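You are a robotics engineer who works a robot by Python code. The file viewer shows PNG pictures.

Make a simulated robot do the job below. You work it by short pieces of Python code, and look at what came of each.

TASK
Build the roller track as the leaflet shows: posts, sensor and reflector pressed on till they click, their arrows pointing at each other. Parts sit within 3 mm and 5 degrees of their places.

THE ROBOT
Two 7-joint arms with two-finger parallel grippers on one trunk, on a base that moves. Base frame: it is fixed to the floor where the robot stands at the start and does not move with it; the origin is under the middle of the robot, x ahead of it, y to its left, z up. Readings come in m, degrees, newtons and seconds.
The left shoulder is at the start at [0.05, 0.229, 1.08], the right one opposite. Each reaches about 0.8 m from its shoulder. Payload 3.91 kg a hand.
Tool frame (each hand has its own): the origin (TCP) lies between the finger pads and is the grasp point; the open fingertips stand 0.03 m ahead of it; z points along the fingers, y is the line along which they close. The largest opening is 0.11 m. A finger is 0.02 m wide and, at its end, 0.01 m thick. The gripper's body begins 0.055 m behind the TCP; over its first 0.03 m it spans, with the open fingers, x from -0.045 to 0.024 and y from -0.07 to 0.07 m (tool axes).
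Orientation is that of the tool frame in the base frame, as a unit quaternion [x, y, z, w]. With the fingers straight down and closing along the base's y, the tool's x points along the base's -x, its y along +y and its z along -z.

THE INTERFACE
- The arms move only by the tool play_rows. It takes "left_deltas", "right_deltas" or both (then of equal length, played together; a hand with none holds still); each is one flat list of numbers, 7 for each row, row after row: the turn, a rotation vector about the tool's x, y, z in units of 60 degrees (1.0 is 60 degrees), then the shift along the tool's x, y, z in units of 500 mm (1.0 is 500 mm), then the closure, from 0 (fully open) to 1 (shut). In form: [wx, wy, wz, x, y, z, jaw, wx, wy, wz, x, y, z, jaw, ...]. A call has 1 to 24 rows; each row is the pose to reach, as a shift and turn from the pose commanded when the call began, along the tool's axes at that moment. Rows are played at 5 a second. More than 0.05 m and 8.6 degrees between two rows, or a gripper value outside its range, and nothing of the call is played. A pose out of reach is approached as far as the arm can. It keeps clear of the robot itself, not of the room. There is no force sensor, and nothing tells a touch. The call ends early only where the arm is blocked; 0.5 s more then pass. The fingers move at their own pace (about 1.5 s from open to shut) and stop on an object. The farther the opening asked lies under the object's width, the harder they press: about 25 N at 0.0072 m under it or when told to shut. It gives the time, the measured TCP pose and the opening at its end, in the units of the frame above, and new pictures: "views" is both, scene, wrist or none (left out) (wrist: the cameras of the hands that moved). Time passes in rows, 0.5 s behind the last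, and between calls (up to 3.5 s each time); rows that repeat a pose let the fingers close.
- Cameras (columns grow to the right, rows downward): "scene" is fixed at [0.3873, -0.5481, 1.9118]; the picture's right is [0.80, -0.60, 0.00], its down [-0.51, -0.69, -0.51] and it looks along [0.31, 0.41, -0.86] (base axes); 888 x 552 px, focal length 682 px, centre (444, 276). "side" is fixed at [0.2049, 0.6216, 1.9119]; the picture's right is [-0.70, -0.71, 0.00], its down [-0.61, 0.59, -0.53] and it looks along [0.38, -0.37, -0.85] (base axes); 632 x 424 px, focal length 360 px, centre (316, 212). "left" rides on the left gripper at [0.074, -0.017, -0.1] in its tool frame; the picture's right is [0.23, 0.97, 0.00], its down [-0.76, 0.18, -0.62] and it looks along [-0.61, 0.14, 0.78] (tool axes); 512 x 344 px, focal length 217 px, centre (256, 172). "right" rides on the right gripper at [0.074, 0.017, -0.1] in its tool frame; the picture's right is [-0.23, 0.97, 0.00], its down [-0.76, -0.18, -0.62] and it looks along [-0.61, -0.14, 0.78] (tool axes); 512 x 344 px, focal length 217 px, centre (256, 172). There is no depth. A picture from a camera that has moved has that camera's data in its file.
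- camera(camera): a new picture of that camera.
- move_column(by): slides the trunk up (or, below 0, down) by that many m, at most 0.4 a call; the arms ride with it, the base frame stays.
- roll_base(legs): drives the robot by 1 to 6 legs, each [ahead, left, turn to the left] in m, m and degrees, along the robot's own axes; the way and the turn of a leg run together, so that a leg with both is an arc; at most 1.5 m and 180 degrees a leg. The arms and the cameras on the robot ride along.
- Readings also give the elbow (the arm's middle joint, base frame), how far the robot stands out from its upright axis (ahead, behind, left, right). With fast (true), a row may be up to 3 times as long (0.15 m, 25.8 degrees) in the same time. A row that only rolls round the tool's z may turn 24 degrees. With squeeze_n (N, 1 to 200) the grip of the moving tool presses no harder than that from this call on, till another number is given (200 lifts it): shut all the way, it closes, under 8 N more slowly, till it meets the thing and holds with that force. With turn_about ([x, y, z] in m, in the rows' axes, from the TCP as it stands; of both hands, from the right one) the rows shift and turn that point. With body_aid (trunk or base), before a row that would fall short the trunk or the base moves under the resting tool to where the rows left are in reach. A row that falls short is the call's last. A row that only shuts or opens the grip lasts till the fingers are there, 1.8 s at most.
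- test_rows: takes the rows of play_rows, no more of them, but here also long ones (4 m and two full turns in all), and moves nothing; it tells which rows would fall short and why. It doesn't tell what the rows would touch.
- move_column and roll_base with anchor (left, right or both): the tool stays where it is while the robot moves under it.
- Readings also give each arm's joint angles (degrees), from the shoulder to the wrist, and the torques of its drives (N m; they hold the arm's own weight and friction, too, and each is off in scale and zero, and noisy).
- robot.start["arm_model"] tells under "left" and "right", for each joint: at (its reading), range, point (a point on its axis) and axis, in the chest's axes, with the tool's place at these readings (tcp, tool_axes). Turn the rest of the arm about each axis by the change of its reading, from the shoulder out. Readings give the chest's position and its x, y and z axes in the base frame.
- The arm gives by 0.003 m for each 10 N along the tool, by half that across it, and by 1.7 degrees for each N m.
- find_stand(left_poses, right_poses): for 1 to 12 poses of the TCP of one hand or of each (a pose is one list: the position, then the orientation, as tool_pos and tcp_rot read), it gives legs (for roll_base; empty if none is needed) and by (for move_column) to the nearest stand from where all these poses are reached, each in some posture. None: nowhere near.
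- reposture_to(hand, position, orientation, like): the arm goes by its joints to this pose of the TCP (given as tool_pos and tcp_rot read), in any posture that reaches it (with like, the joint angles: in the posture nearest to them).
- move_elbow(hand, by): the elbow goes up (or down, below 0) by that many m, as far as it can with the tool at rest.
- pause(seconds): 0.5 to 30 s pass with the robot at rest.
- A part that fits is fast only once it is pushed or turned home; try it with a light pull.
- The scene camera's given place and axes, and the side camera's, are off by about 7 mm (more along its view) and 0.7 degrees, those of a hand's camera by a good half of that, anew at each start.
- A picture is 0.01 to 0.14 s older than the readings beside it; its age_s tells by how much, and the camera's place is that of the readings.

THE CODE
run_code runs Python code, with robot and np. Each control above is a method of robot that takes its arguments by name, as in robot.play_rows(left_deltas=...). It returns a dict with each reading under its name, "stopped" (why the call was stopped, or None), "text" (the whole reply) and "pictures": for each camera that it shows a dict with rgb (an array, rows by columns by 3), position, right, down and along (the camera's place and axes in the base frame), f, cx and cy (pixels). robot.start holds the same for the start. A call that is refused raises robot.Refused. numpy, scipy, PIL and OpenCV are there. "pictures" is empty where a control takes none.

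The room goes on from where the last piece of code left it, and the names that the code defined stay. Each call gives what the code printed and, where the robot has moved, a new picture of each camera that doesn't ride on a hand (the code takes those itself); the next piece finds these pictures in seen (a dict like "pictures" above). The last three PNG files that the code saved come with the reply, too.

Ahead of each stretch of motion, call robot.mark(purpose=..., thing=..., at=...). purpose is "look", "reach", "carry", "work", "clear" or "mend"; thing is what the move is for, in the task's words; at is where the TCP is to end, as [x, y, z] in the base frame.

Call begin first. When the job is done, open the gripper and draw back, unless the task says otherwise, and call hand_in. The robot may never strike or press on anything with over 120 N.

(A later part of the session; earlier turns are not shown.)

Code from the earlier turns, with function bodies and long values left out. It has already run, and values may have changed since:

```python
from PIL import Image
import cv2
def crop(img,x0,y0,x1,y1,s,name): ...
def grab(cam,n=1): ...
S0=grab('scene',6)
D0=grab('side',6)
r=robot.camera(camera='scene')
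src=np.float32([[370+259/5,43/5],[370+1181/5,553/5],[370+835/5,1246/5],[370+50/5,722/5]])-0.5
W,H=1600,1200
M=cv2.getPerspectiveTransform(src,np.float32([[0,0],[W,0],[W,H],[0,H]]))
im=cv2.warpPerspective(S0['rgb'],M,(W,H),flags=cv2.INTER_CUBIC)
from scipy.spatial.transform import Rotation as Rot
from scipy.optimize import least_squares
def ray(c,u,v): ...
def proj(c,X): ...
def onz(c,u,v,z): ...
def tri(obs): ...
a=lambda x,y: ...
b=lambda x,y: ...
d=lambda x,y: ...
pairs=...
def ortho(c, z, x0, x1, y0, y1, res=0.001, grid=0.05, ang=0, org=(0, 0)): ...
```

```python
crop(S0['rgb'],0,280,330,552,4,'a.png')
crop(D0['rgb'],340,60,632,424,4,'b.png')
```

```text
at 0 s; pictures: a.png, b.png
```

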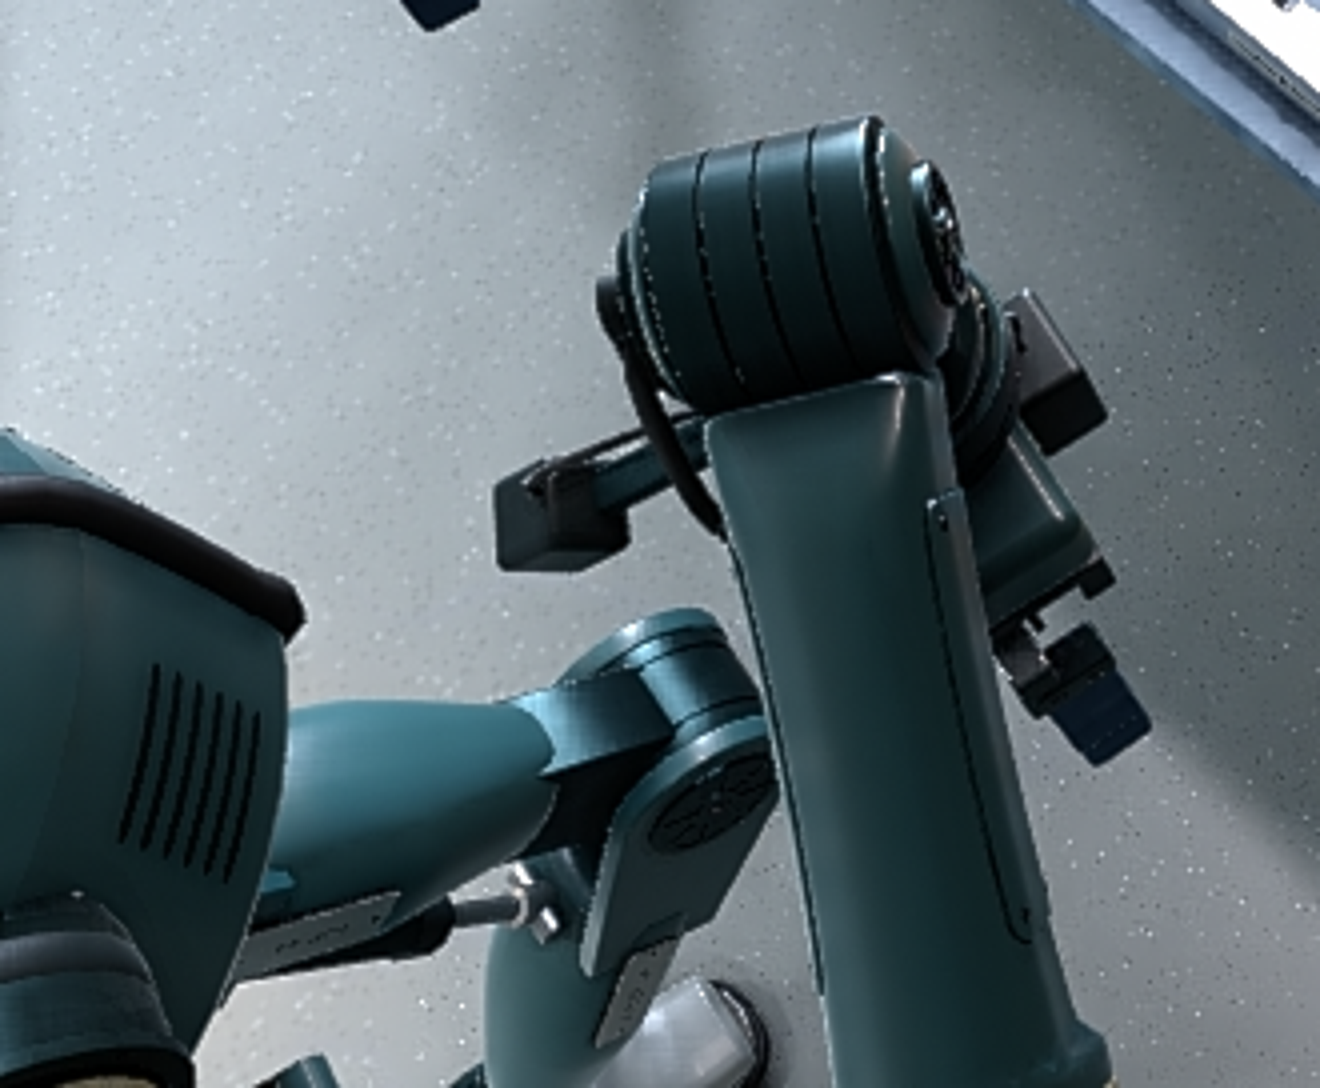

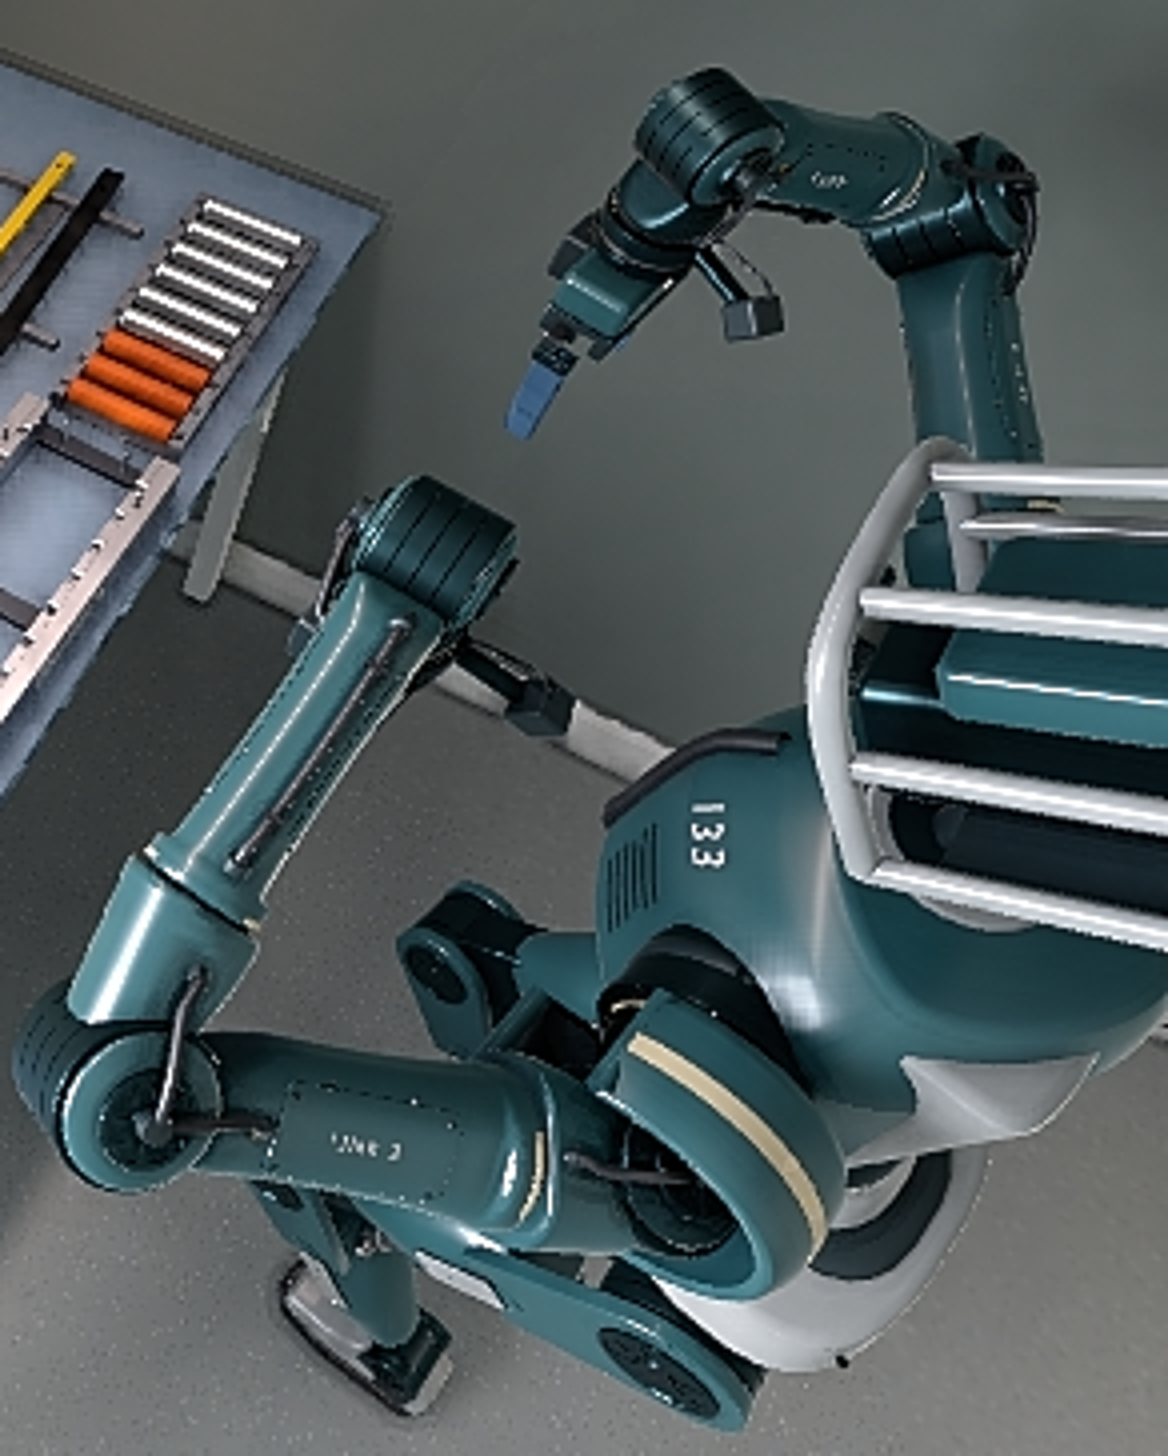

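```python
print('bumper',tri([(S0,75,435),(D0,537.5,245.5)]))
print('knee',tri([(S0,172,455),(D0,455,286)]))
print('leg foot R',onz(D0,340+197/4,60+600/4,0), 'leg foot L',onz(S0,162,252,0))
for p in [(230,575),(480,710),(620,775)]: print('wall base',onz(D0,340+p[0]/4,60+p[1]/4,0))
print('foot',onz(D0,340+280/4,60+1290/4,0.02))
AM=robot.start['arm_model']
def fk(hand,q,full=False):
    m=AM[hand]; R=np.eye(3); t=np.zeros(3); pts=[]; axs=[]
    for i in range(7):
        p=np.array(m['point'][i]); ax=np.array(m['axis'][i]); ax=ax/np.linalg.norm(ax)
        pts.append(R@p+t); axs.append(R@ax)
        Ri=Rot.from_rotvec(ax*np.radians(q[i]-m['at'][i])).as_matrix()
        t=R@(p-Ri@p)+t; R=R@Ri
    X=R@np.array(m['tcp'])+t; Rt=R@np.array(m['tool_axes']).T
    return (X,Rt,np.array(pts),np.array(axs)) if full else (X,Rt)
for h in ['left','right']:
    X,Rt,pts,axs=fk(h,AM[h]['at'],True); print(h,X,np.linalg.norm(pts[3]-pts[1]),np.linalg.norm(pts[5]-pts[3]))
    q=list(AM[h]['at']); q[3]=2; X,Rt,pts,axs=fk(h,q,True); print(np.linalg.norm(pts[5]-pts[1]))
def Rdown(yaw):
    return Rot.from_euler('z',yaw,degrees=True)*Rot.from_quat([0,1,0,0])
def pose(p,yaw): return list(map(float,p))+Rdown(yaw).as_quat().tolist()
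print(robot.find_stand(right_poses=[pose([1.12,-0.275,0.828],11+90)])['text'])
print(robot.find_stand(right_poses=[pose([1.12,-0.275,0.828],11-90)])['text'])
print(robot.find_stand(right_poses=[pose([0.785,-0.46,0.84],13),pose([0.62,0.23,0.86],12)])['text'])
```

```text
bumper (array([ 0.1409, -0.0613,  1.0862]), [[-30.4, 17.5], [-15.1, -6.9]])
knee (array([ 0.1996, -0.0039,  0.7602]), [[-8.6, 6.4], [-4.6, -2.7]])
leg foot R [ 0.7424 -0.5472  0.    ] leg foot L [0.3707 1.0096 0.    ]
wall base [ 0.7358 -0.6209  0.    ]
wall base [ 0.3217 -0.6991  0.    ]
wall base [ 0.1183 -0.7542  0.    ]
foot [0.0443 0.15   0.02  ]
left [0.3117 0.1647 0.0544] 0.31060697030169815 0.30064234565343584
0.6105439926997812
right [ 0.3708 -0.1898  0.0618] 0.31061862468306695 0.3006657113805962
0.6105780321830928
legs: [[0.45, -0.3, 0.0], [0.0, 0.0, 60.0]]
by: -0.2
legs: [[0.45, -0.3, 0.0], [0.0, 0.0, 60.0]]
by: -0.2
legs: [[0.375, 0.075, 0.0]]
by: 0.0
at 0 s; pictures: scene, side
```

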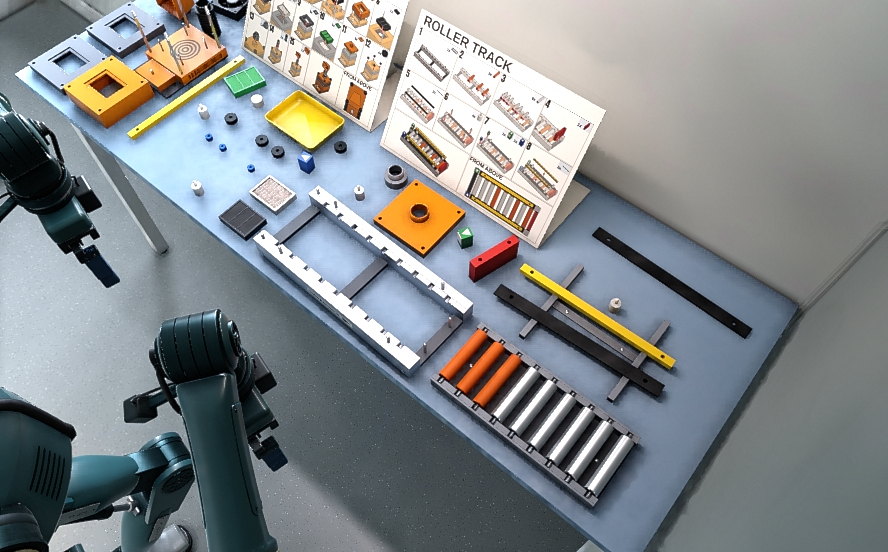

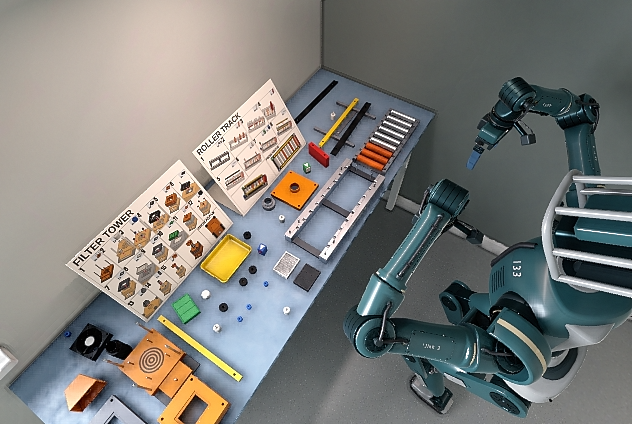

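```python
def ony(c,u,v,y):
    o,d_=ray(c,u,v); return o+d_*(y-o[1])/d_[1]
print('left knee scene',ony(S0,172,450,0.15),ony(S0,178,480,0.11))
print('right knee side',ony(D0,449,302,-0.11))
for y in [-0.1,0,0.1]:
    print(y,'bumper scene',ony(S0,75,435,y),'chest edge',ony(S0,72,470,y),ony(S0,55,530,y),'side bumper',ony(D0,492,265,y),ony(D0,537,245,y),ony(D0,490,300,y))
print('vent',tri([(S0,47,475),(D0,497,280)]))
print('hip',ony(D0,340+655/4,60+1370/4,0.19))
print('belt',ony(D0,340+845/4,60+1362/4,0.12))
```

```text
left knee scene [0.176  0.15   0.4595] [0.1489 0.11   0.3982]
right knee side [ 0.1546 -0.11    0.4295]
-0.1 bumper scene [ 0.195  -0.1     1.1503] chest edge [ 0.1588 -0.1     1.0826] [ 0.0792 -0.1     0.9654] side bumper [ 0.1427 -0.1     0.8513] [ 0.1013 -0.1     1.0517] [ 0.066  -0.1     0.6712]
0 bumper scene [0.1521 0.     0.9804] chest edge [0.1078 0.     0.8975] [0.0104 0.     0.7543] side bumper [0.1513 0.     0.9983] [0.1157 0.     1.1709] [0.0852 0.     0.8431]
0.1 bumper scene [0.1092 0.1    0.8104] chest edge [0.0568 0.1    0.7125] [-0.0583  0.1     0.5431] side bumper [0.1599 0.1    1.1452] [0.13   0.1    1.2901] [0.1045 0.1    1.015 ]
vent (array([ 0.102 , -0.0102,  0.9439]), [[8.3, -5.6], [4.4, 2.0]])
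hip [-0.1075  0.19    0.7716]
belt [-0.1756  0.12    0.836 ]
at 0 s; pictures: none, as the robot has not moved
```

```python
print({k:v for k,v in robot.start.items() if k not in('pictures','text','arm_model')})
TA=13.0
def T2B(u,v,z=None):
    c,s=np.cos(np.radians(TA)),np.sin(np.radians(TA))
    return np.array([c*u-s*v,s*u+c*v]+([] if z is None else [z]))
def B2T(p):
    c,s=np.cos(np.radians(TA)),np.sin(np.radians(TA)); p=np.asarray(p,float)
    o=p.copy(); o[...,0]=c*p[...,0]+s*p[...,1]; o[...,1]=-s*p[...,0]+c*p[...,1]; return o
def ik(hand,p,R,q0,chest,head,w=0.02):
    Rc=Rot.from_euler('z',head,degrees=True).as_matrix()
    pc=Rc.T@(np.asarray(p)-chest); Rt=Rc.T@R.as_matrix()
    rg=np.array(AM[hand]['range']); q0=np.clip(np.array(q0,float),rg[:,0]+.01,rg[:,1]-.01)
    mid=rg.mean(1); half=(rg[:,1]-rg[:,0])/2
    def f(q):
        X,Rq=fk(hand,q)
        return np.r_[(X-pc)*100,Rot.from_matrix(Rq@Rt.T).as_rotvec()*20,w*((q-mid)/half)**3*3,0.0005*(q-q0)]
    s=least_squares(f,q0,bounds=(rg[:,0],rg[:,1]))
    X,Rq,pts,_=fk(hand,s.x,True)
    return s.x,np.linalg.norm(X-pc),Rc@pts[3]+chest
def check(hand,ub,vb,hd,zc,items):
    ch=T2B(ub,vb,zc); q=np.array(AM[hand]['at'])
    for nm,u,v,z,yaw in items:
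        q0=q.copy(); q0[6]=0
        qq,e,el=ik(hand,T2B(u,v,z),Rdown(TA+yaw),q0,ch,TA+hd)
        print('%-12s'%nm,np.round(qq),'err %.4f'%e,'elbow',B2T(el).round(2))
R_items=[('rol1',.661,-.32,.84,-180),('rol1up',.661,-.32,.93,-180),('rol9',.661,-.625,.84,-180),('rol9up',.661,-.625,.93,-180),('slot1',.656,.09,.85,-180),('slot1up',.656,.09,.93,-180),('slot9',.656,-.235,.85,-180),('red',.843,-.243,.85,-193),('stripA',.812,-.462,.84,-90),('near',.586,-.07,.86,-90),('nearup',.586,-.07,.93,-90),('far',.726,-.07,.86,-90),('green',.848,-.17,.84,-180),('yel1',.87,-.453,.84,-90),('postR',.917,-.473,.83,-180)]
check('right',.28,-.05,0,1.08,R_items)
L_items=[('postA',.798,.067,.83,0),('postB',.592,.328,.83,0),('postC',.738,.486,.83,0),('blue',.781,.205,.83,0),('yel2',.75,.561,.83,0),('near',.586,-.07,.9,-90),('pinNL',.586,.07,.87,-90),('pinNR',.586,-.21,.87,-90)]
check('left',.28,-.05,0,1.08,L_items)
check('right',.35,-.22,22,1.08,[('stripB',1.03,-.52,.83,-90),('stripBup',1.03,-.52,.9,-90),('far',.726,-.07,.86,-90),('postR',.917,-.473,.83,-90),('pinFR',.726,-.21,.87,-90)])
```

```text
{'stopped': None, 'clock': 0.0, 'left_tool_pos': [0.3114, 0.1652, 1.1345], 'left_tcp_rot': [0.0, 1.0, 0.0, 0.0], 'left_width': 0.1102, 'left_joint angles': [114.6, 43.2, -67.9, 114.5, 125.6, -115.2, 83.3], 'left_joint torques': [9.87, -1.39, 3.85, -1.67, 0.18, -0.01, -0.08], 'left_elbow': [0.262, 0.4309, 1.1851], 'right_tool_pos': [0.3708, -0.1902, 1.1427], 'right_tcp_rot': [0.0, 1.0, 0.001, 0.001], 'right_width': 0.1102, 'right_joint angles': [118.2, 44.3, -77.1, 103.4, -60.3, 115.2, -111.8], 'right_joint torques': [10.03, -1.98, 4.95, -2.09, 0.1, 0.06, 0.0], 'right_elbow': [0.2555, -0.4304, 1.1962], 'trunk travel left (down, up)': [-0.3, 0.203], 'robot x, y, heading': [0.0034, 0.0025, -0.2], 'stands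 out': [0.416, 0.295, 0.495, 0.498], 'chest position': [0.0005, -0.0004, 1.0803], 'chest axes': [[1.0, 0.0, 0.0], [0.0, 1.0, 0.0], [0.0, 0.0, 1.0]]}
rol1         [ 86.  66. -95. 121. -96.  83.  55.] err 0.0000 elbow [ 0.48 -0.55  1.07]
rol1up       [102.  66. -96. 121. -83.  92.  55.] err 0.0000 elbow [ 0.47 -0.55  1.11]
rol9         [ 81.  87. -90.  84. -89.  81.  -3.] err 0.0000 elbow [ 0.37 -0.59  1.07]
rol9up       [ 94.  87. -87.  84. -91.  97.  -3.] err 0.0000 elbow [ 0.36 -0.59  1.08]
slot1        [ 92. -10. -99.  80. -87.  81.  89.] err 0.0000 elbow [ 0.63 -0.21  1.09]
slot1up      [104. -10. -98.  80. -74.  83.  87.] err 0.0000 elbow [ 0.62 -0.21  1.15]
slot9        [ 90.  52. -98. 122. -94.  83.  71.] err 0.0000 elbow [ 0.54 -0.51  1.08]
red          [ 90.  31. -99.  72. -87.  82.  54.] err 0.0000 elbow [ 0.61 -0.42  1.08]
stripA       [ 87.  56. -95.  72. -89.  82. -74.] err 0.0000 elbow [ 0.52 -0.52  1.07]
near         [  95.   19. -101.  122.  -91.   80.   12.] err 0.0000 elbow [ 0.63 -0.36  1.1 ]
nearup       [106.  20. -96. 122. -78.  82.  10.] err 0.0000 elbow [ 0.62 -0.37  1.16]
far          [  94.   17. -100.   93.  -87.   81.  -15.] err 0.0000 elbow [ 0.63 -0.35  1.1 ]
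green        [ 89.  21. -99.  67. -87.  81.  46.] err 0.0000 elbow [ 0.63 -0.37  1.07]
yel1         [ 87.  42. -95.  50. -87.  83. -82.] err 0.0000 elbow [ 0.57 -0.47  1.07]
postR        [ 84.  22. -92.   8. -87.  83. -14.] err 0.0052 elbow [ 0.62 -0.38  1.05]
postA        [ 86.  27. -95.  83.  87. -83.  56.] err 0.0000 elbow [0.61 0.3  1.06]
postB        [ 74.  91. -87. 127.  82. -80.  37.] err 0.0000 elbow [0.34 0.49 1.08]
postC        [ 80.  72. -87.  73.  89. -82.   0.] err 0.0000 elbow [0.44 0.47 1.06]
blue         [ 84.  48. -93.  91.  86. -83.  44.] err 0.0000 elbow [0.55 0.4  1.06]
yel2         [ 80.  66. -86.  49.  91. -83. -17.] err 0.0000 elbow [0.47 0.45 1.06]
near         [ 99.  12. -96. 116.  96. -83.  13.] err 0.0000 elbow [0.63 0.22 1.13]
pinNL        [ 93.  41. -97. 133.  88. -85.   2.] err 0.0000 elbow [0.58 0.37 1.09]
pinNR        [ 93. -14. -96.  88.  93. -84.  12.] err 0.0000 elbow [0.63 0.09 1.09]
stripB       [ 85.  59. -94.  54. -87.  82. -73.] err 0.0000 elbow [ 0.74 -0.59  1.06]
stripBup     [ 94.  60. -96.  56. -87.  90. -73.] err 0.0000 elbow [ 0.74 -0.59  1.09]
far          [  94.   16. -100.  100.  -88.   80.   16.] err 0.0000 elbow [ 0.79 -0.36  1.1 ]
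postR        [ 83.  76. -93.  95. -92.  81. -49.] err 0.0000 elbow [ 0.68 -0.65  1.07]
pinFR        [ 95.  42. -99. 125. -91.  83.  14.] err 0.0000 elbow [ 0.78 -0.5   1.1 ]
at 0 s; pictures: none, as the robot has not moved
```

```python
Image.fromarray(ortho(S0,0.829,0.55,0.77,-0.30,0.16,0.0003,0.02,ang=TA)).save('a.png')
Image.fromarray(ortho(S0,0.818,0.56,0.77,-0.68,-0.27,0.0003,0.02,ang=TA)).save('b.png')
Image.fromarray(ortho(D0,0.829,0.55,0.77,-0.30,0.16,0.0003,0.02,ang=TA)).save('c.png')
```

```text
at 0 s; pictures: a.png, b.png, c.png
```

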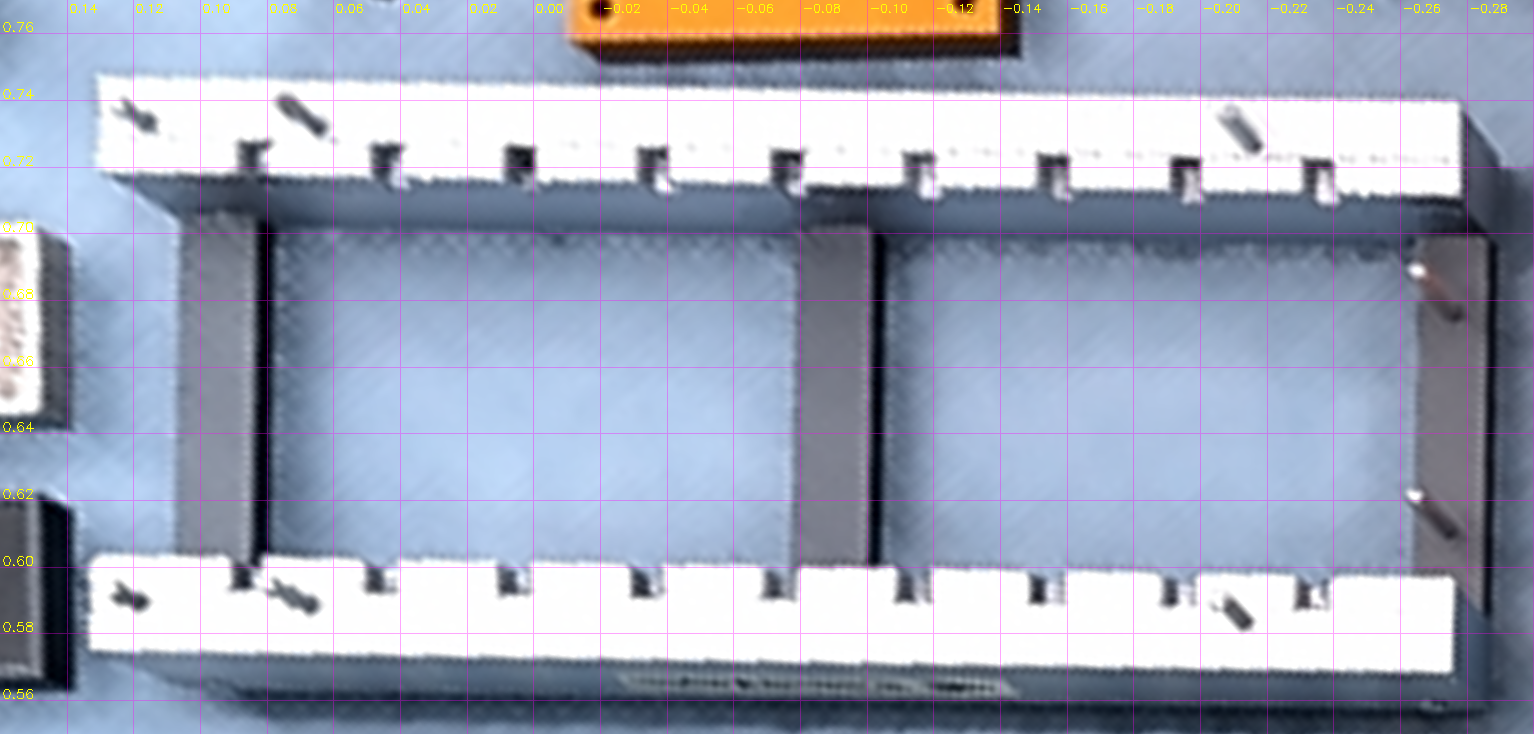

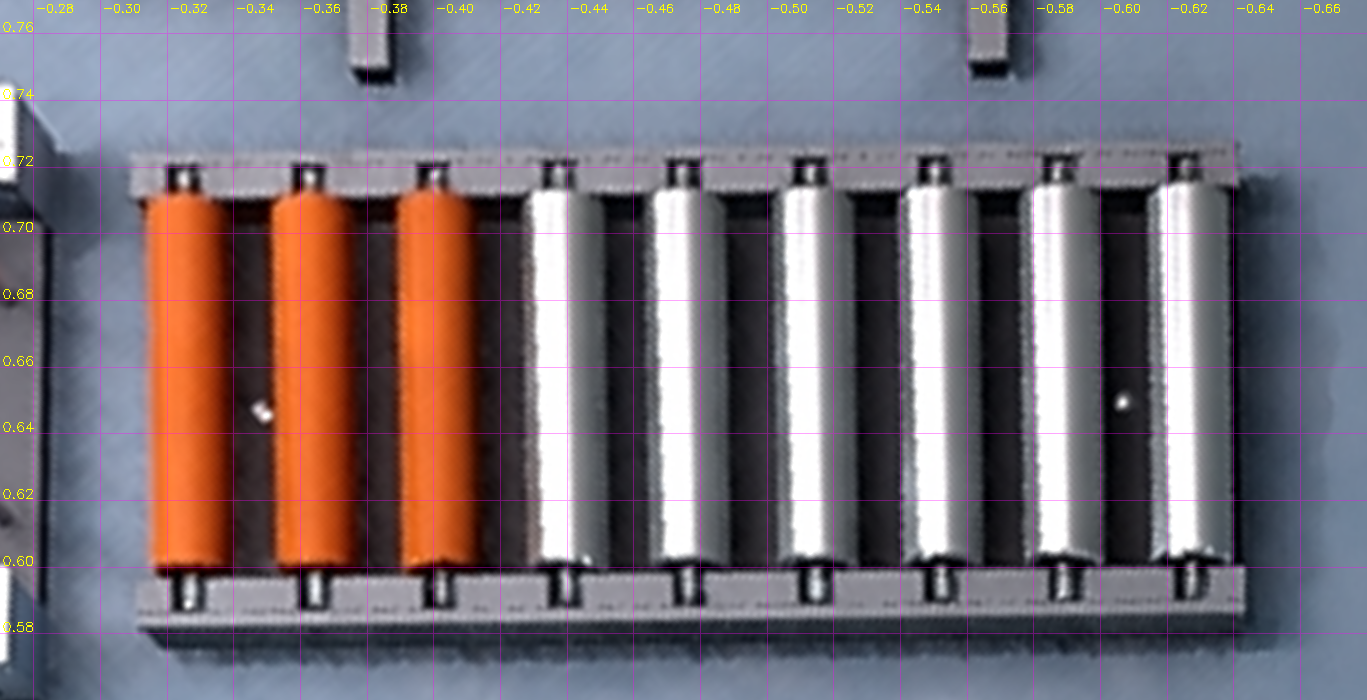

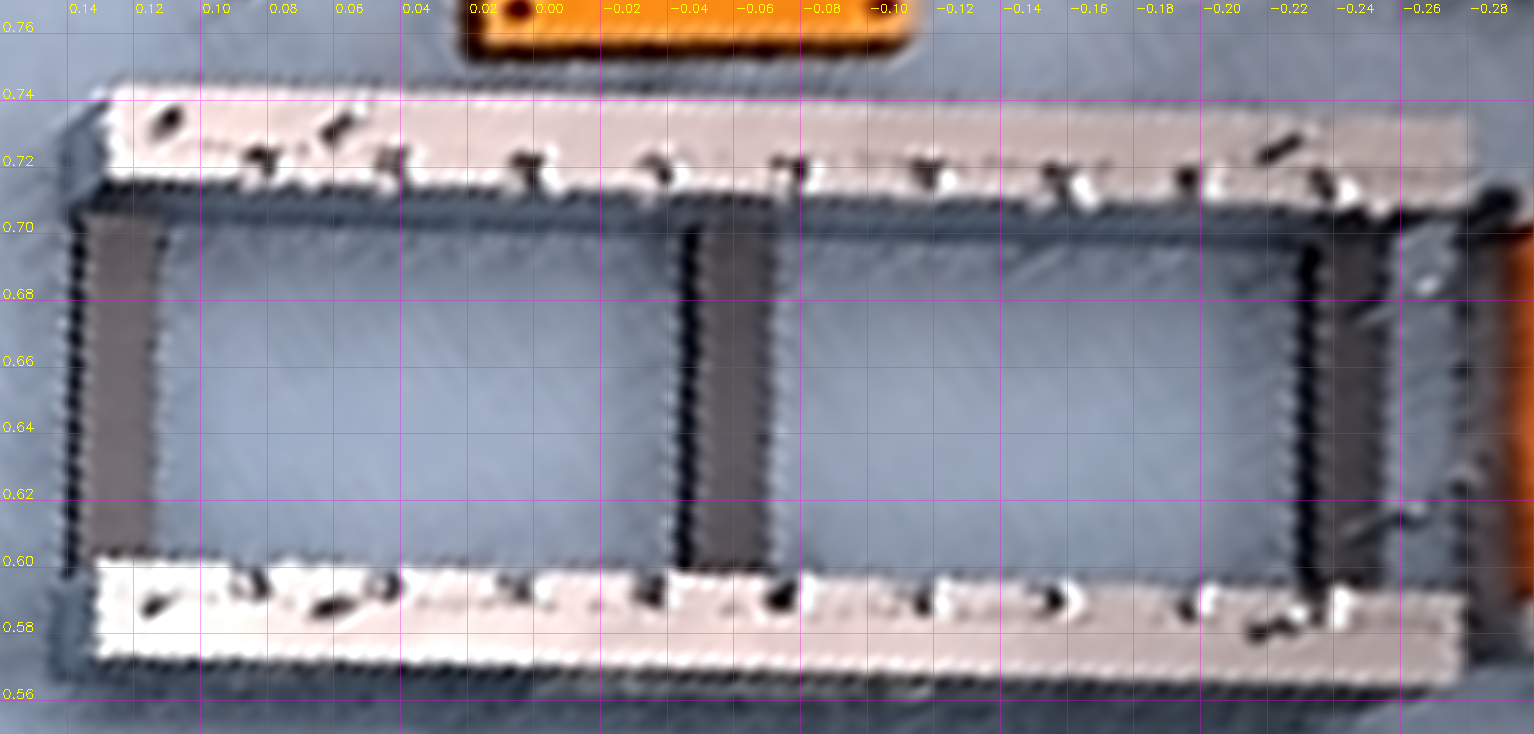

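```python
LOG=[]
def log(r,tag=''):
    global last
    last=r; LOG.append((tag,{k:v for k,v in r.items() if k!='pictures'}))
    return r
def meas(h,r=None):
    r=r or last
    return np.array(r[h+'_tool_pos']),Rot.from_quat(r[h+'_tcp_rot'])
def yawof(R):
    x=R.as_matrix()[:,0]; return (np.degrees(np.arctan2(-x[1],-x[0]))-TA+270)%360-270
def show(hs=('left','right')):
    for h in hs:
        p,R=meas(h); z=R.as_matrix()[:,2]
        print(h,'T',B2T(p),'yaw %.2f'%yawof(R),'tilt',np.degrees(B2T(z)[:2]).round(2),'w',last[h+'_width'],'q',last[h+'_joint angles'],'elb',B2T(last[h+'_elbow']).round(2))
    print('t',last['clock'],'stopped',last['stopped'])
robot.mark(purpose='reach',thing='orange roller (drive up to the table)',at=T2B(0.651,-0.24,1.14).tolist())
r=log(robot.roll_base(legs=[[0.284,-0.018,13.0]]),'base M')
print(r['text']); show()
V={}
def snap(name,cam,n=3):
    p=grab(cam,n); del p['stack']; p['cam']=cam
    if cam in('left','right'): p['tp'],p['tR']=meas(cam); p['w']=last[cam+'_width']
    V[name]=p; return p
for h in('left','right'): snap(h[0].upper()+'0',h)
Image.fromarray(V['L0']['rgb']).resize((1536,1032),Image.BICUBIC).save('a.png')
Image.fromarray(V['R0']['rgb']).resize((1536,1032),Image.BICUBIC).save('b.png')
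```

```text
clock: 2.2
left_tool_pos: [0.5507, 0.2438, 1.134]
left_tcp_rot: [-0.113, 0.994, 0.0, 0.001]
left_width: 0.1102
left_joint angles: [114.6, 43.2, -67.9, 114.5, 125.7, -115.2, 83.3]
left_joint torques: [9.9, -1.35, 3.87, -1.83, 0.19, -0.03, -0.13]
left_elbow: [0.4475, 0.4883, 1.1844]
right_tool_pos: [0.6879, -0.0888, 1.1419]
right_tcp_rot: [-0.113, 0.994, 0.0, 0.0]
right_width: 0.1102
right_joint angles: [118.2, 44.3, -77.1, 103.4, -60.3, 115.2, -111.8]
right_joint torques: [10.17, -1.44, 4.94, -2.01, 0.1, 0.03, -0.02]
right_elbow: [0.6298, -0.3526, 1.1971]
trunk travel left (down, up): [-0.3, 0.203]
robot x, y, heading: [0.2823, 0.0148, 12.7]
stands out: [0.416, 0.295, 0.495, 0.498]
chest position: [0.285, 0.015, 1.0796]
chest axes: [[0.975, 0.2223, -0.0002], [-0.2223, 0.975, 0.0], [0.0002, 0.0001, 1.0]]
left T [0.5914 0.1137 1.134 ] yaw -0.03 tilt [ 0.11 -0.01] w 0.1102 q [114.6, 43.2, -67.9, 114.5, 125.7, -115.2, 83.3] elb [0.55 0.38 1.18]
right T [ 0.6503 -0.2413  1.1419] yaw -0.03 tilt [0. 0.] w 0.1102 q [118.2, 44.3, -77.1, 103.4, -60.3, 115.2, -111.8] elb [ 0.53 -0.49  1.2 ]
t 2.2 stopped None
at 2 s; pictures: scene, side, a.png, b.png
```

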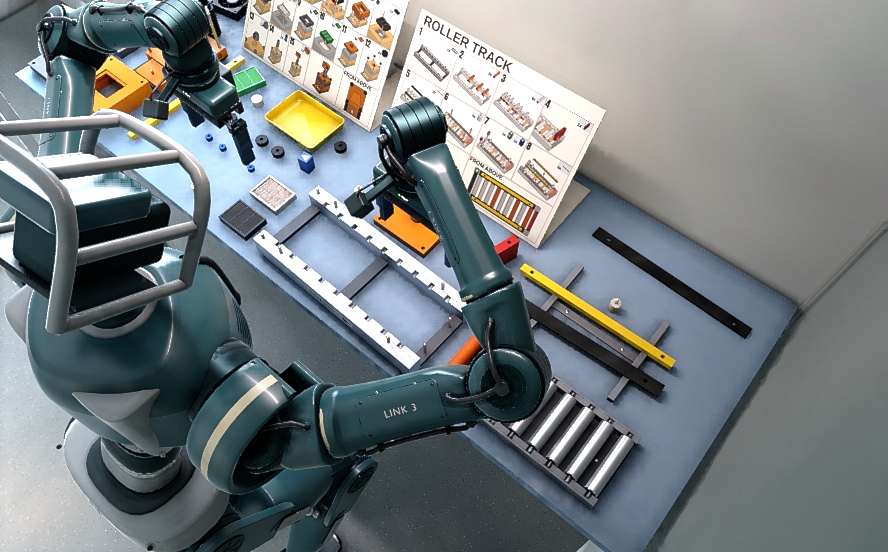

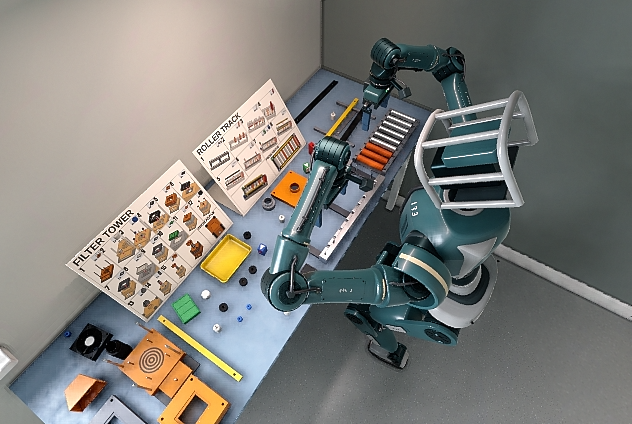

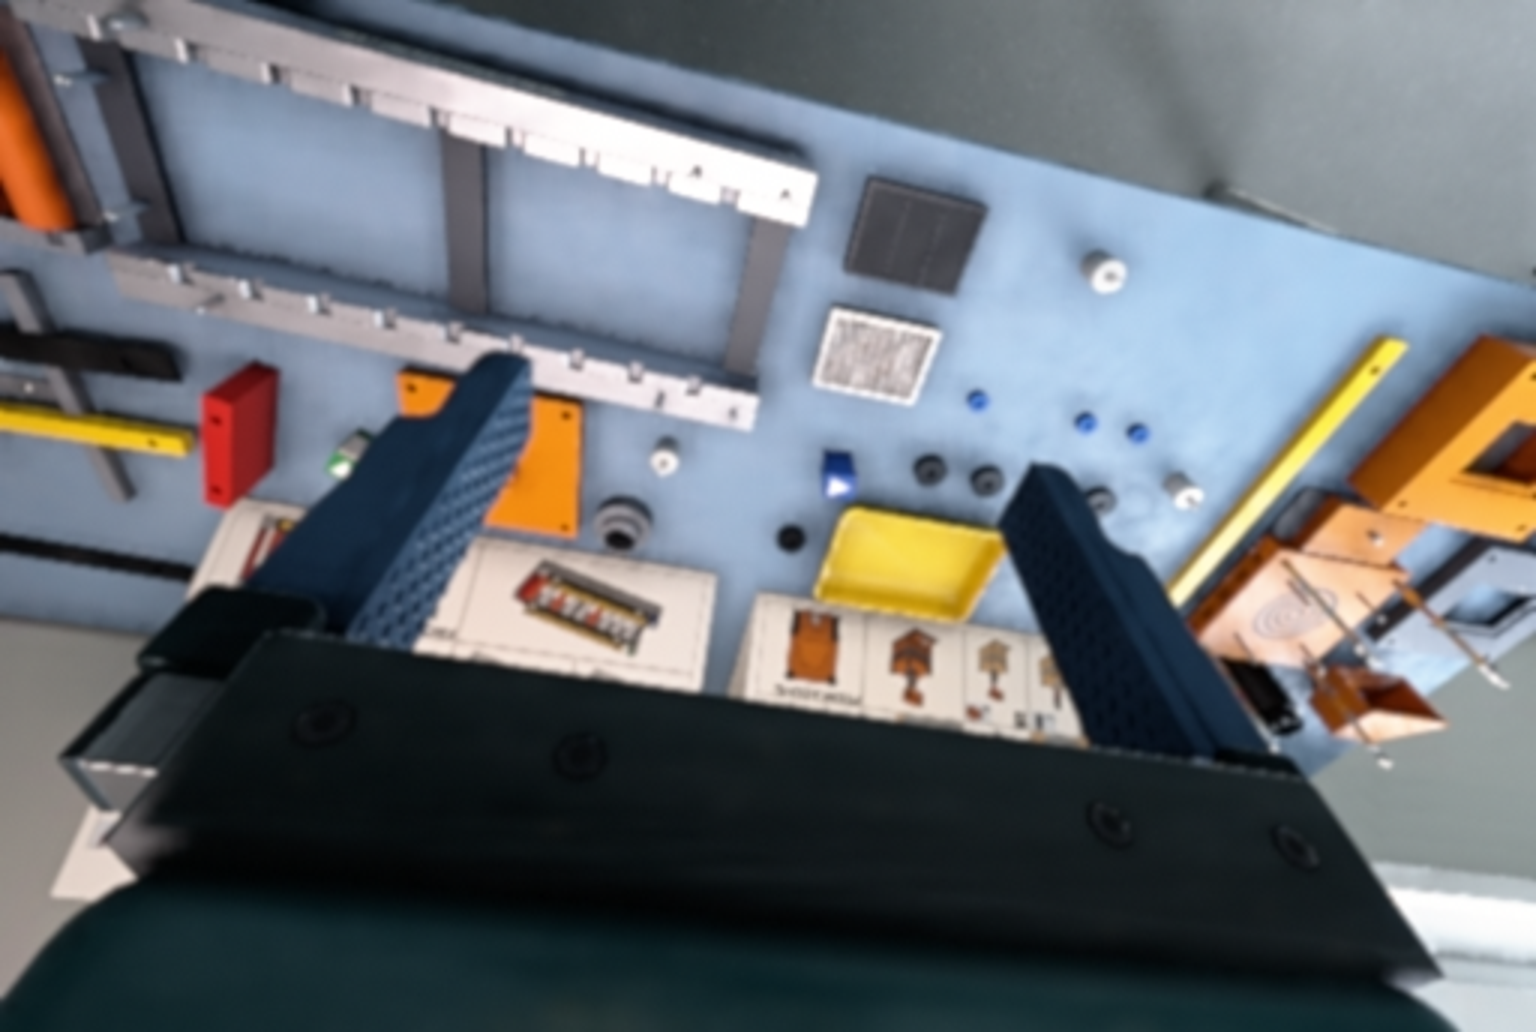

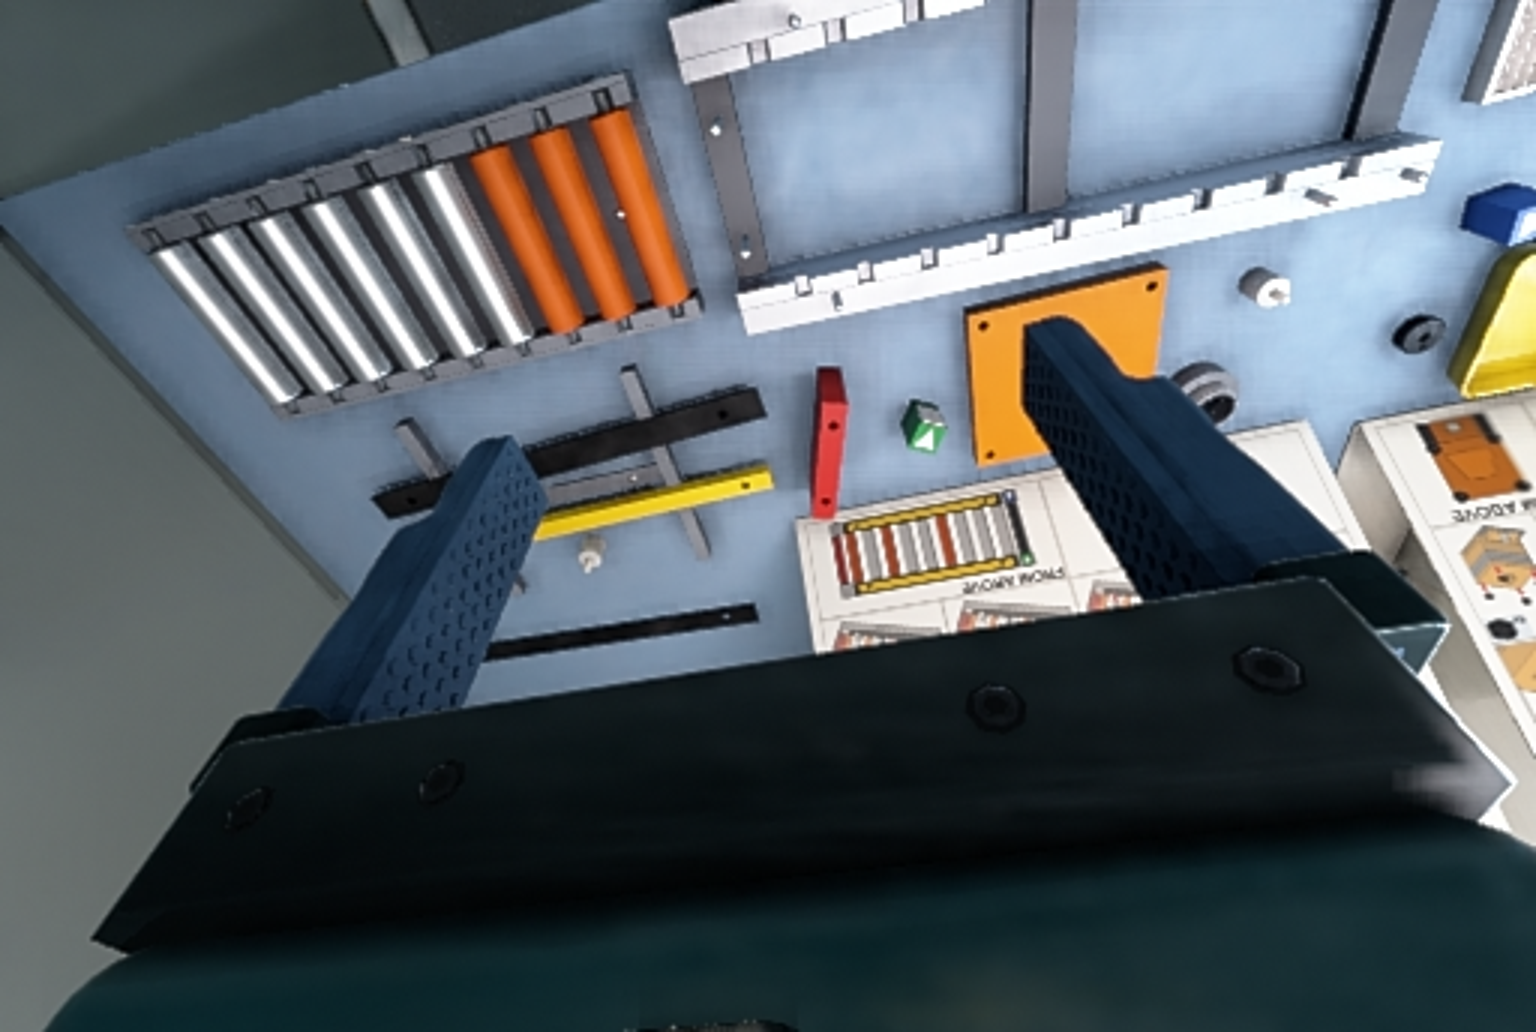

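```python
from scipy.spatial.transform import Slerp
CMD={h:[meas(h)[0],Rdown(TA+yawof(meas(h)[1])),0.0] for h in('left','right')}
def J(w): return float(np.clip(1-w/0.11,0,1))
def K(u,v,z,yaw=None,w=None,sp=0.046,rad=0.03,R=None,jaw=None):
    return dict(p=T2B(u,v,z),R=R if R is not None else (None if yaw is None else Rdown(TA+yaw)),j=jaw if jaw is not None else (None if w is None else J(w)),sp=sp,rad=rad)
def gen(h,keys,acc=0.022,nmin=1):
    p0,R0,j0=CMD[h]; Ps=[p0];Rs=[R0];Js=[j0];sps=[];rads=[0]
    for k in keys:
        Ps.append(k['p']);Rs.append(k['R'] if k['R'] is not None else Rs[-1]);Js.append(k['j'] if k['j'] is not None else Js[-1]);sps.append(k['sp']);rads.append(k['rad'])
    n=len(keys); Ps=np.array(Ps)
    rv=[np.zeros(3)]
    for i in range(n): rv.append(rv[-1]+(Rs[i+1]*Rs[i].inv()).as_rotvec())
    rv=np.array(rv)
    S=np.c_[Ps,rv*(0.046/np.radians(8.2)),np.array(Js)]   # state: position, scaled turn, jaw
    L=[max(np.linalg.norm(S[i+1,:3]-S[i,:3]),np.linalg.norm(S[i+1,3:6]-S[i,3:6]),1e-5) for i in range(n)]
    D=[S[0]];SP=[sps[0]]
    for i in range(n):
        fa=0 if i==0 else min(rads[i]/L[i],0.5); fb=0 if i==n-1 else min(rads[i+1]/L[i],0.5)
        for t in np.linspace(fa,1-fb,40)[1:]: D.append(S[i]+(S[i+1]-S[i])*t);SP.append(sps[i])
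        if i<n-1:
            A=S[i]+(S[i+1]-S[i])*(1-fb);B=S[i+1];C=S[i+1]+(S[i+2]-S[i+1])*min(rads[i+1]/L[i+1],0.5)
            for t in np.linspace(0,1,25)[1:]: D.append((1-t)**2*A+2*t*(1-t)*B+t*t*C);SP.append(sps[i]*(1-t)+sps[i+1]*t)
    D=np.array(D);SP=np.array(SP)
    dp=np.linalg.norm(np.diff(D[:,:3],axis=0),axis=1);dr=np.linalg.norm(np.diff(D[:,3:6],axis=0),axis=1)
    ds=np.maximum(np.maximum(dp,dr),1e-9)
    v=SP.copy(); v[0]=min(v[0],0.012);v[-1]=min(v[-1],0.006)
    for i in range(1,len(v)): v[i]=min(v[i],np.sqrt(v[i-1]**2+2*acc*ds[i-1]))
    for i in range(len(v)-2,-1,-1): v[i]=min(v[i],np.sqrt(v[i+1]**2+2*acc*ds[i]))
    T=np.r_[0,np.cumsum(ds/((v[1:]+v[:-1])/2))]
    N=max(int(np.ceil(T[-1]-1e-6)),nmin)
    out=[]
    for t in np.arange(1,N+1)/N*T[-1]:
        s=np.array([np.interp(t,T,D[:,c]) for c in range(7)])
        out.append([s[:3],Rot.from_rotvec(s[3:6]/(0.046/np.radians(8.2)))*R0,float(np.clip(s[6],0,1))])
    out[-1]=[Ps[-1],Rs[-1],Js[-1]]
    return out
def enc(h,rows):
    p0,R0,_=CMD[h]; o=[]
    for p,R,j in rows: o+=list((R0.inv()*R).as_rotvec()/np.radians(60))+list(R0.inv().apply(p-p0)/0.5)+[j]
    return [float(x) for x in o]
def play(rows,test=False,**kw):
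    n=max(len(v) for v in rows.values())
    rows={h:v+[v[-1]]*(n-len(v)) for h,v in rows.items()}
    if test:
        print(n,'rows',robot.test_rows(**{h+'_deltas':enc(h,v[:24]) for h,v in rows.items()})['text']); return
    nc=int(np.ceil(n/24)); per=int(np.ceil(n/nc))
    for a_ in range(0,n,per):
        part={h:v[a_:a_+per] for h,v in rows.items()}
        r=log(robot.play_rows(**{h+'_deltas':enc(h,v) for h,v in part.items()},**kw))
        if r['stopped']:
            print('STOPPED',r['text']); raise RuntimeError('stopped')
        for h,v in part.items(): CMD[h]=list(v[-1])
    for h in rows:
        p,R=meas(h); e=B2T(p-CMD[h][0])*1000; er=B2T(np.degrees((R*CMD[h][1].inv()).as_rotvec()))
        print(h[0],n,'rows t=%.1f'%last['clock'],'T',B2T(p),'yaw %.2f'%yawof(R),'err mm',e.round(1),'deg',er.round(2),'w',last[h+'_width'])
    return r
def go(h,keys,test=False,**kw): return play({h:gen(h,keys)},test,**kw)
def mark(purpose,thing,u,v,z): robot.mark(purpose=purpose,thing=thing,at=T2B(u,v,z).round(4).tolist())
def big(name,f='a.png',s=3): Image.fromarray(V[name]['rgb']).resize((512*s,344*s),Image.BICUBIC).save(f)
rr=gen('right',[K(0.655,-0.285,1.03,-90,0.07)]); ll=gen('left',[K(0.62,0.36,1.04,0)],nmin=len(rr))
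play({'right':rr,'left':ll},test=True)
```

```text
13 rows every row is in reach
at 2 s; pictures: scene, side
```

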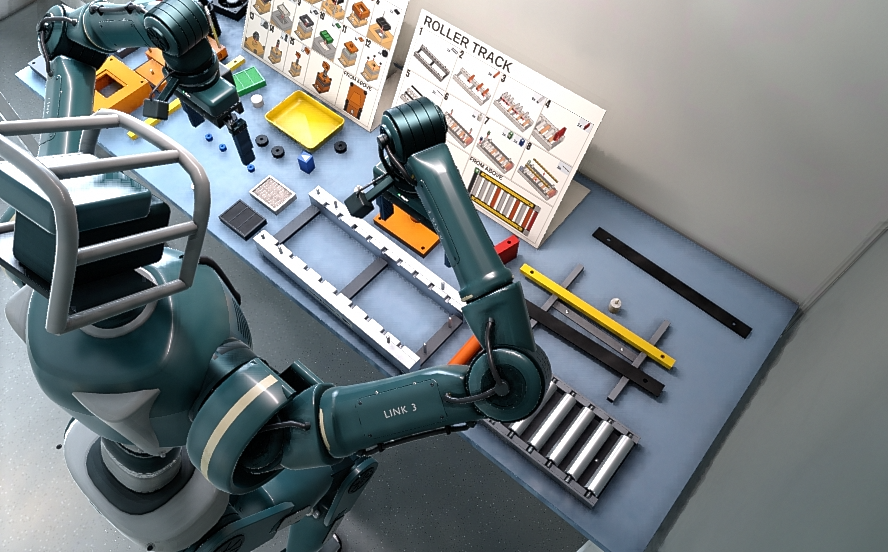

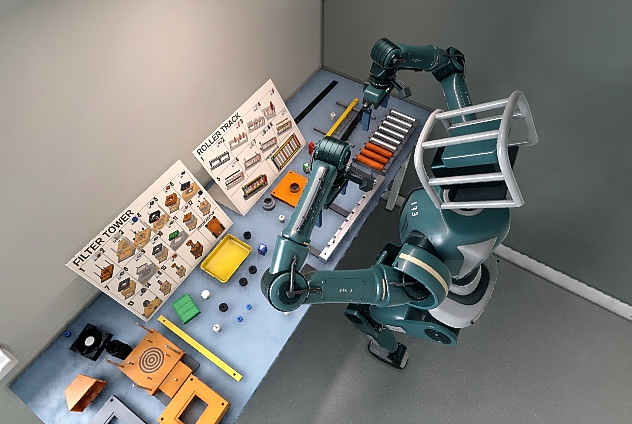

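```python
mark('reach','orange roller',0.656,-0.325,0.84)
play({'right':rr,'left':ll})
snap('R1','right'); snap('L1','left')
go('right',[K(0.656,-0.325,0.905,-179.5,0.028)])
snap('R2','right'); show()
big('R1','a.png'); big('R2','b.png'); big('L1','c.png')
```

```text
r 13 rows t=5.5 T [ 0.6559 -0.2841  1.0303] yaw -90.18 err mm [0.9 0.9 0.3] deg [ 0.02  0.16 -0.18] w 0.07
l 13 rows t=5.5 T [0.6208 0.3603 1.0385] yaw -0.03 err mm [ 0.8  0.3 -1.5] deg [-0.01 -0.11 -0.03] w 0.1102
r 13 rows t=8.8 T [ 0.6555 -0.3242  0.9048] yaw -179.79 err mm [-0.5  0.8 -0.2] deg [ 0.13  0.1  -0.29] w 0.0281
left T [0.6207 0.3602 1.0385] yaw -0.03 tilt [ 0.11 -0.01] w 0.1102 q [112.1, 83.9, -84.6, 112.1, 103.3, -114.2, 31.2] elb [0.38 0.48 1.1 ]
right T [ 0.6555 -0.3242  0.9048] yaw -179.79 tilt [-0.1   0.13] w 0.0281 q [118.6, 64.3, -120.3, 122.1, -81.8, 80.1, 53.5] elb [ 0.47 -0.55  1.14]
t 8.8 stopped None
at 9 s; pictures: scene, side, a.png, b.png, c.png
```

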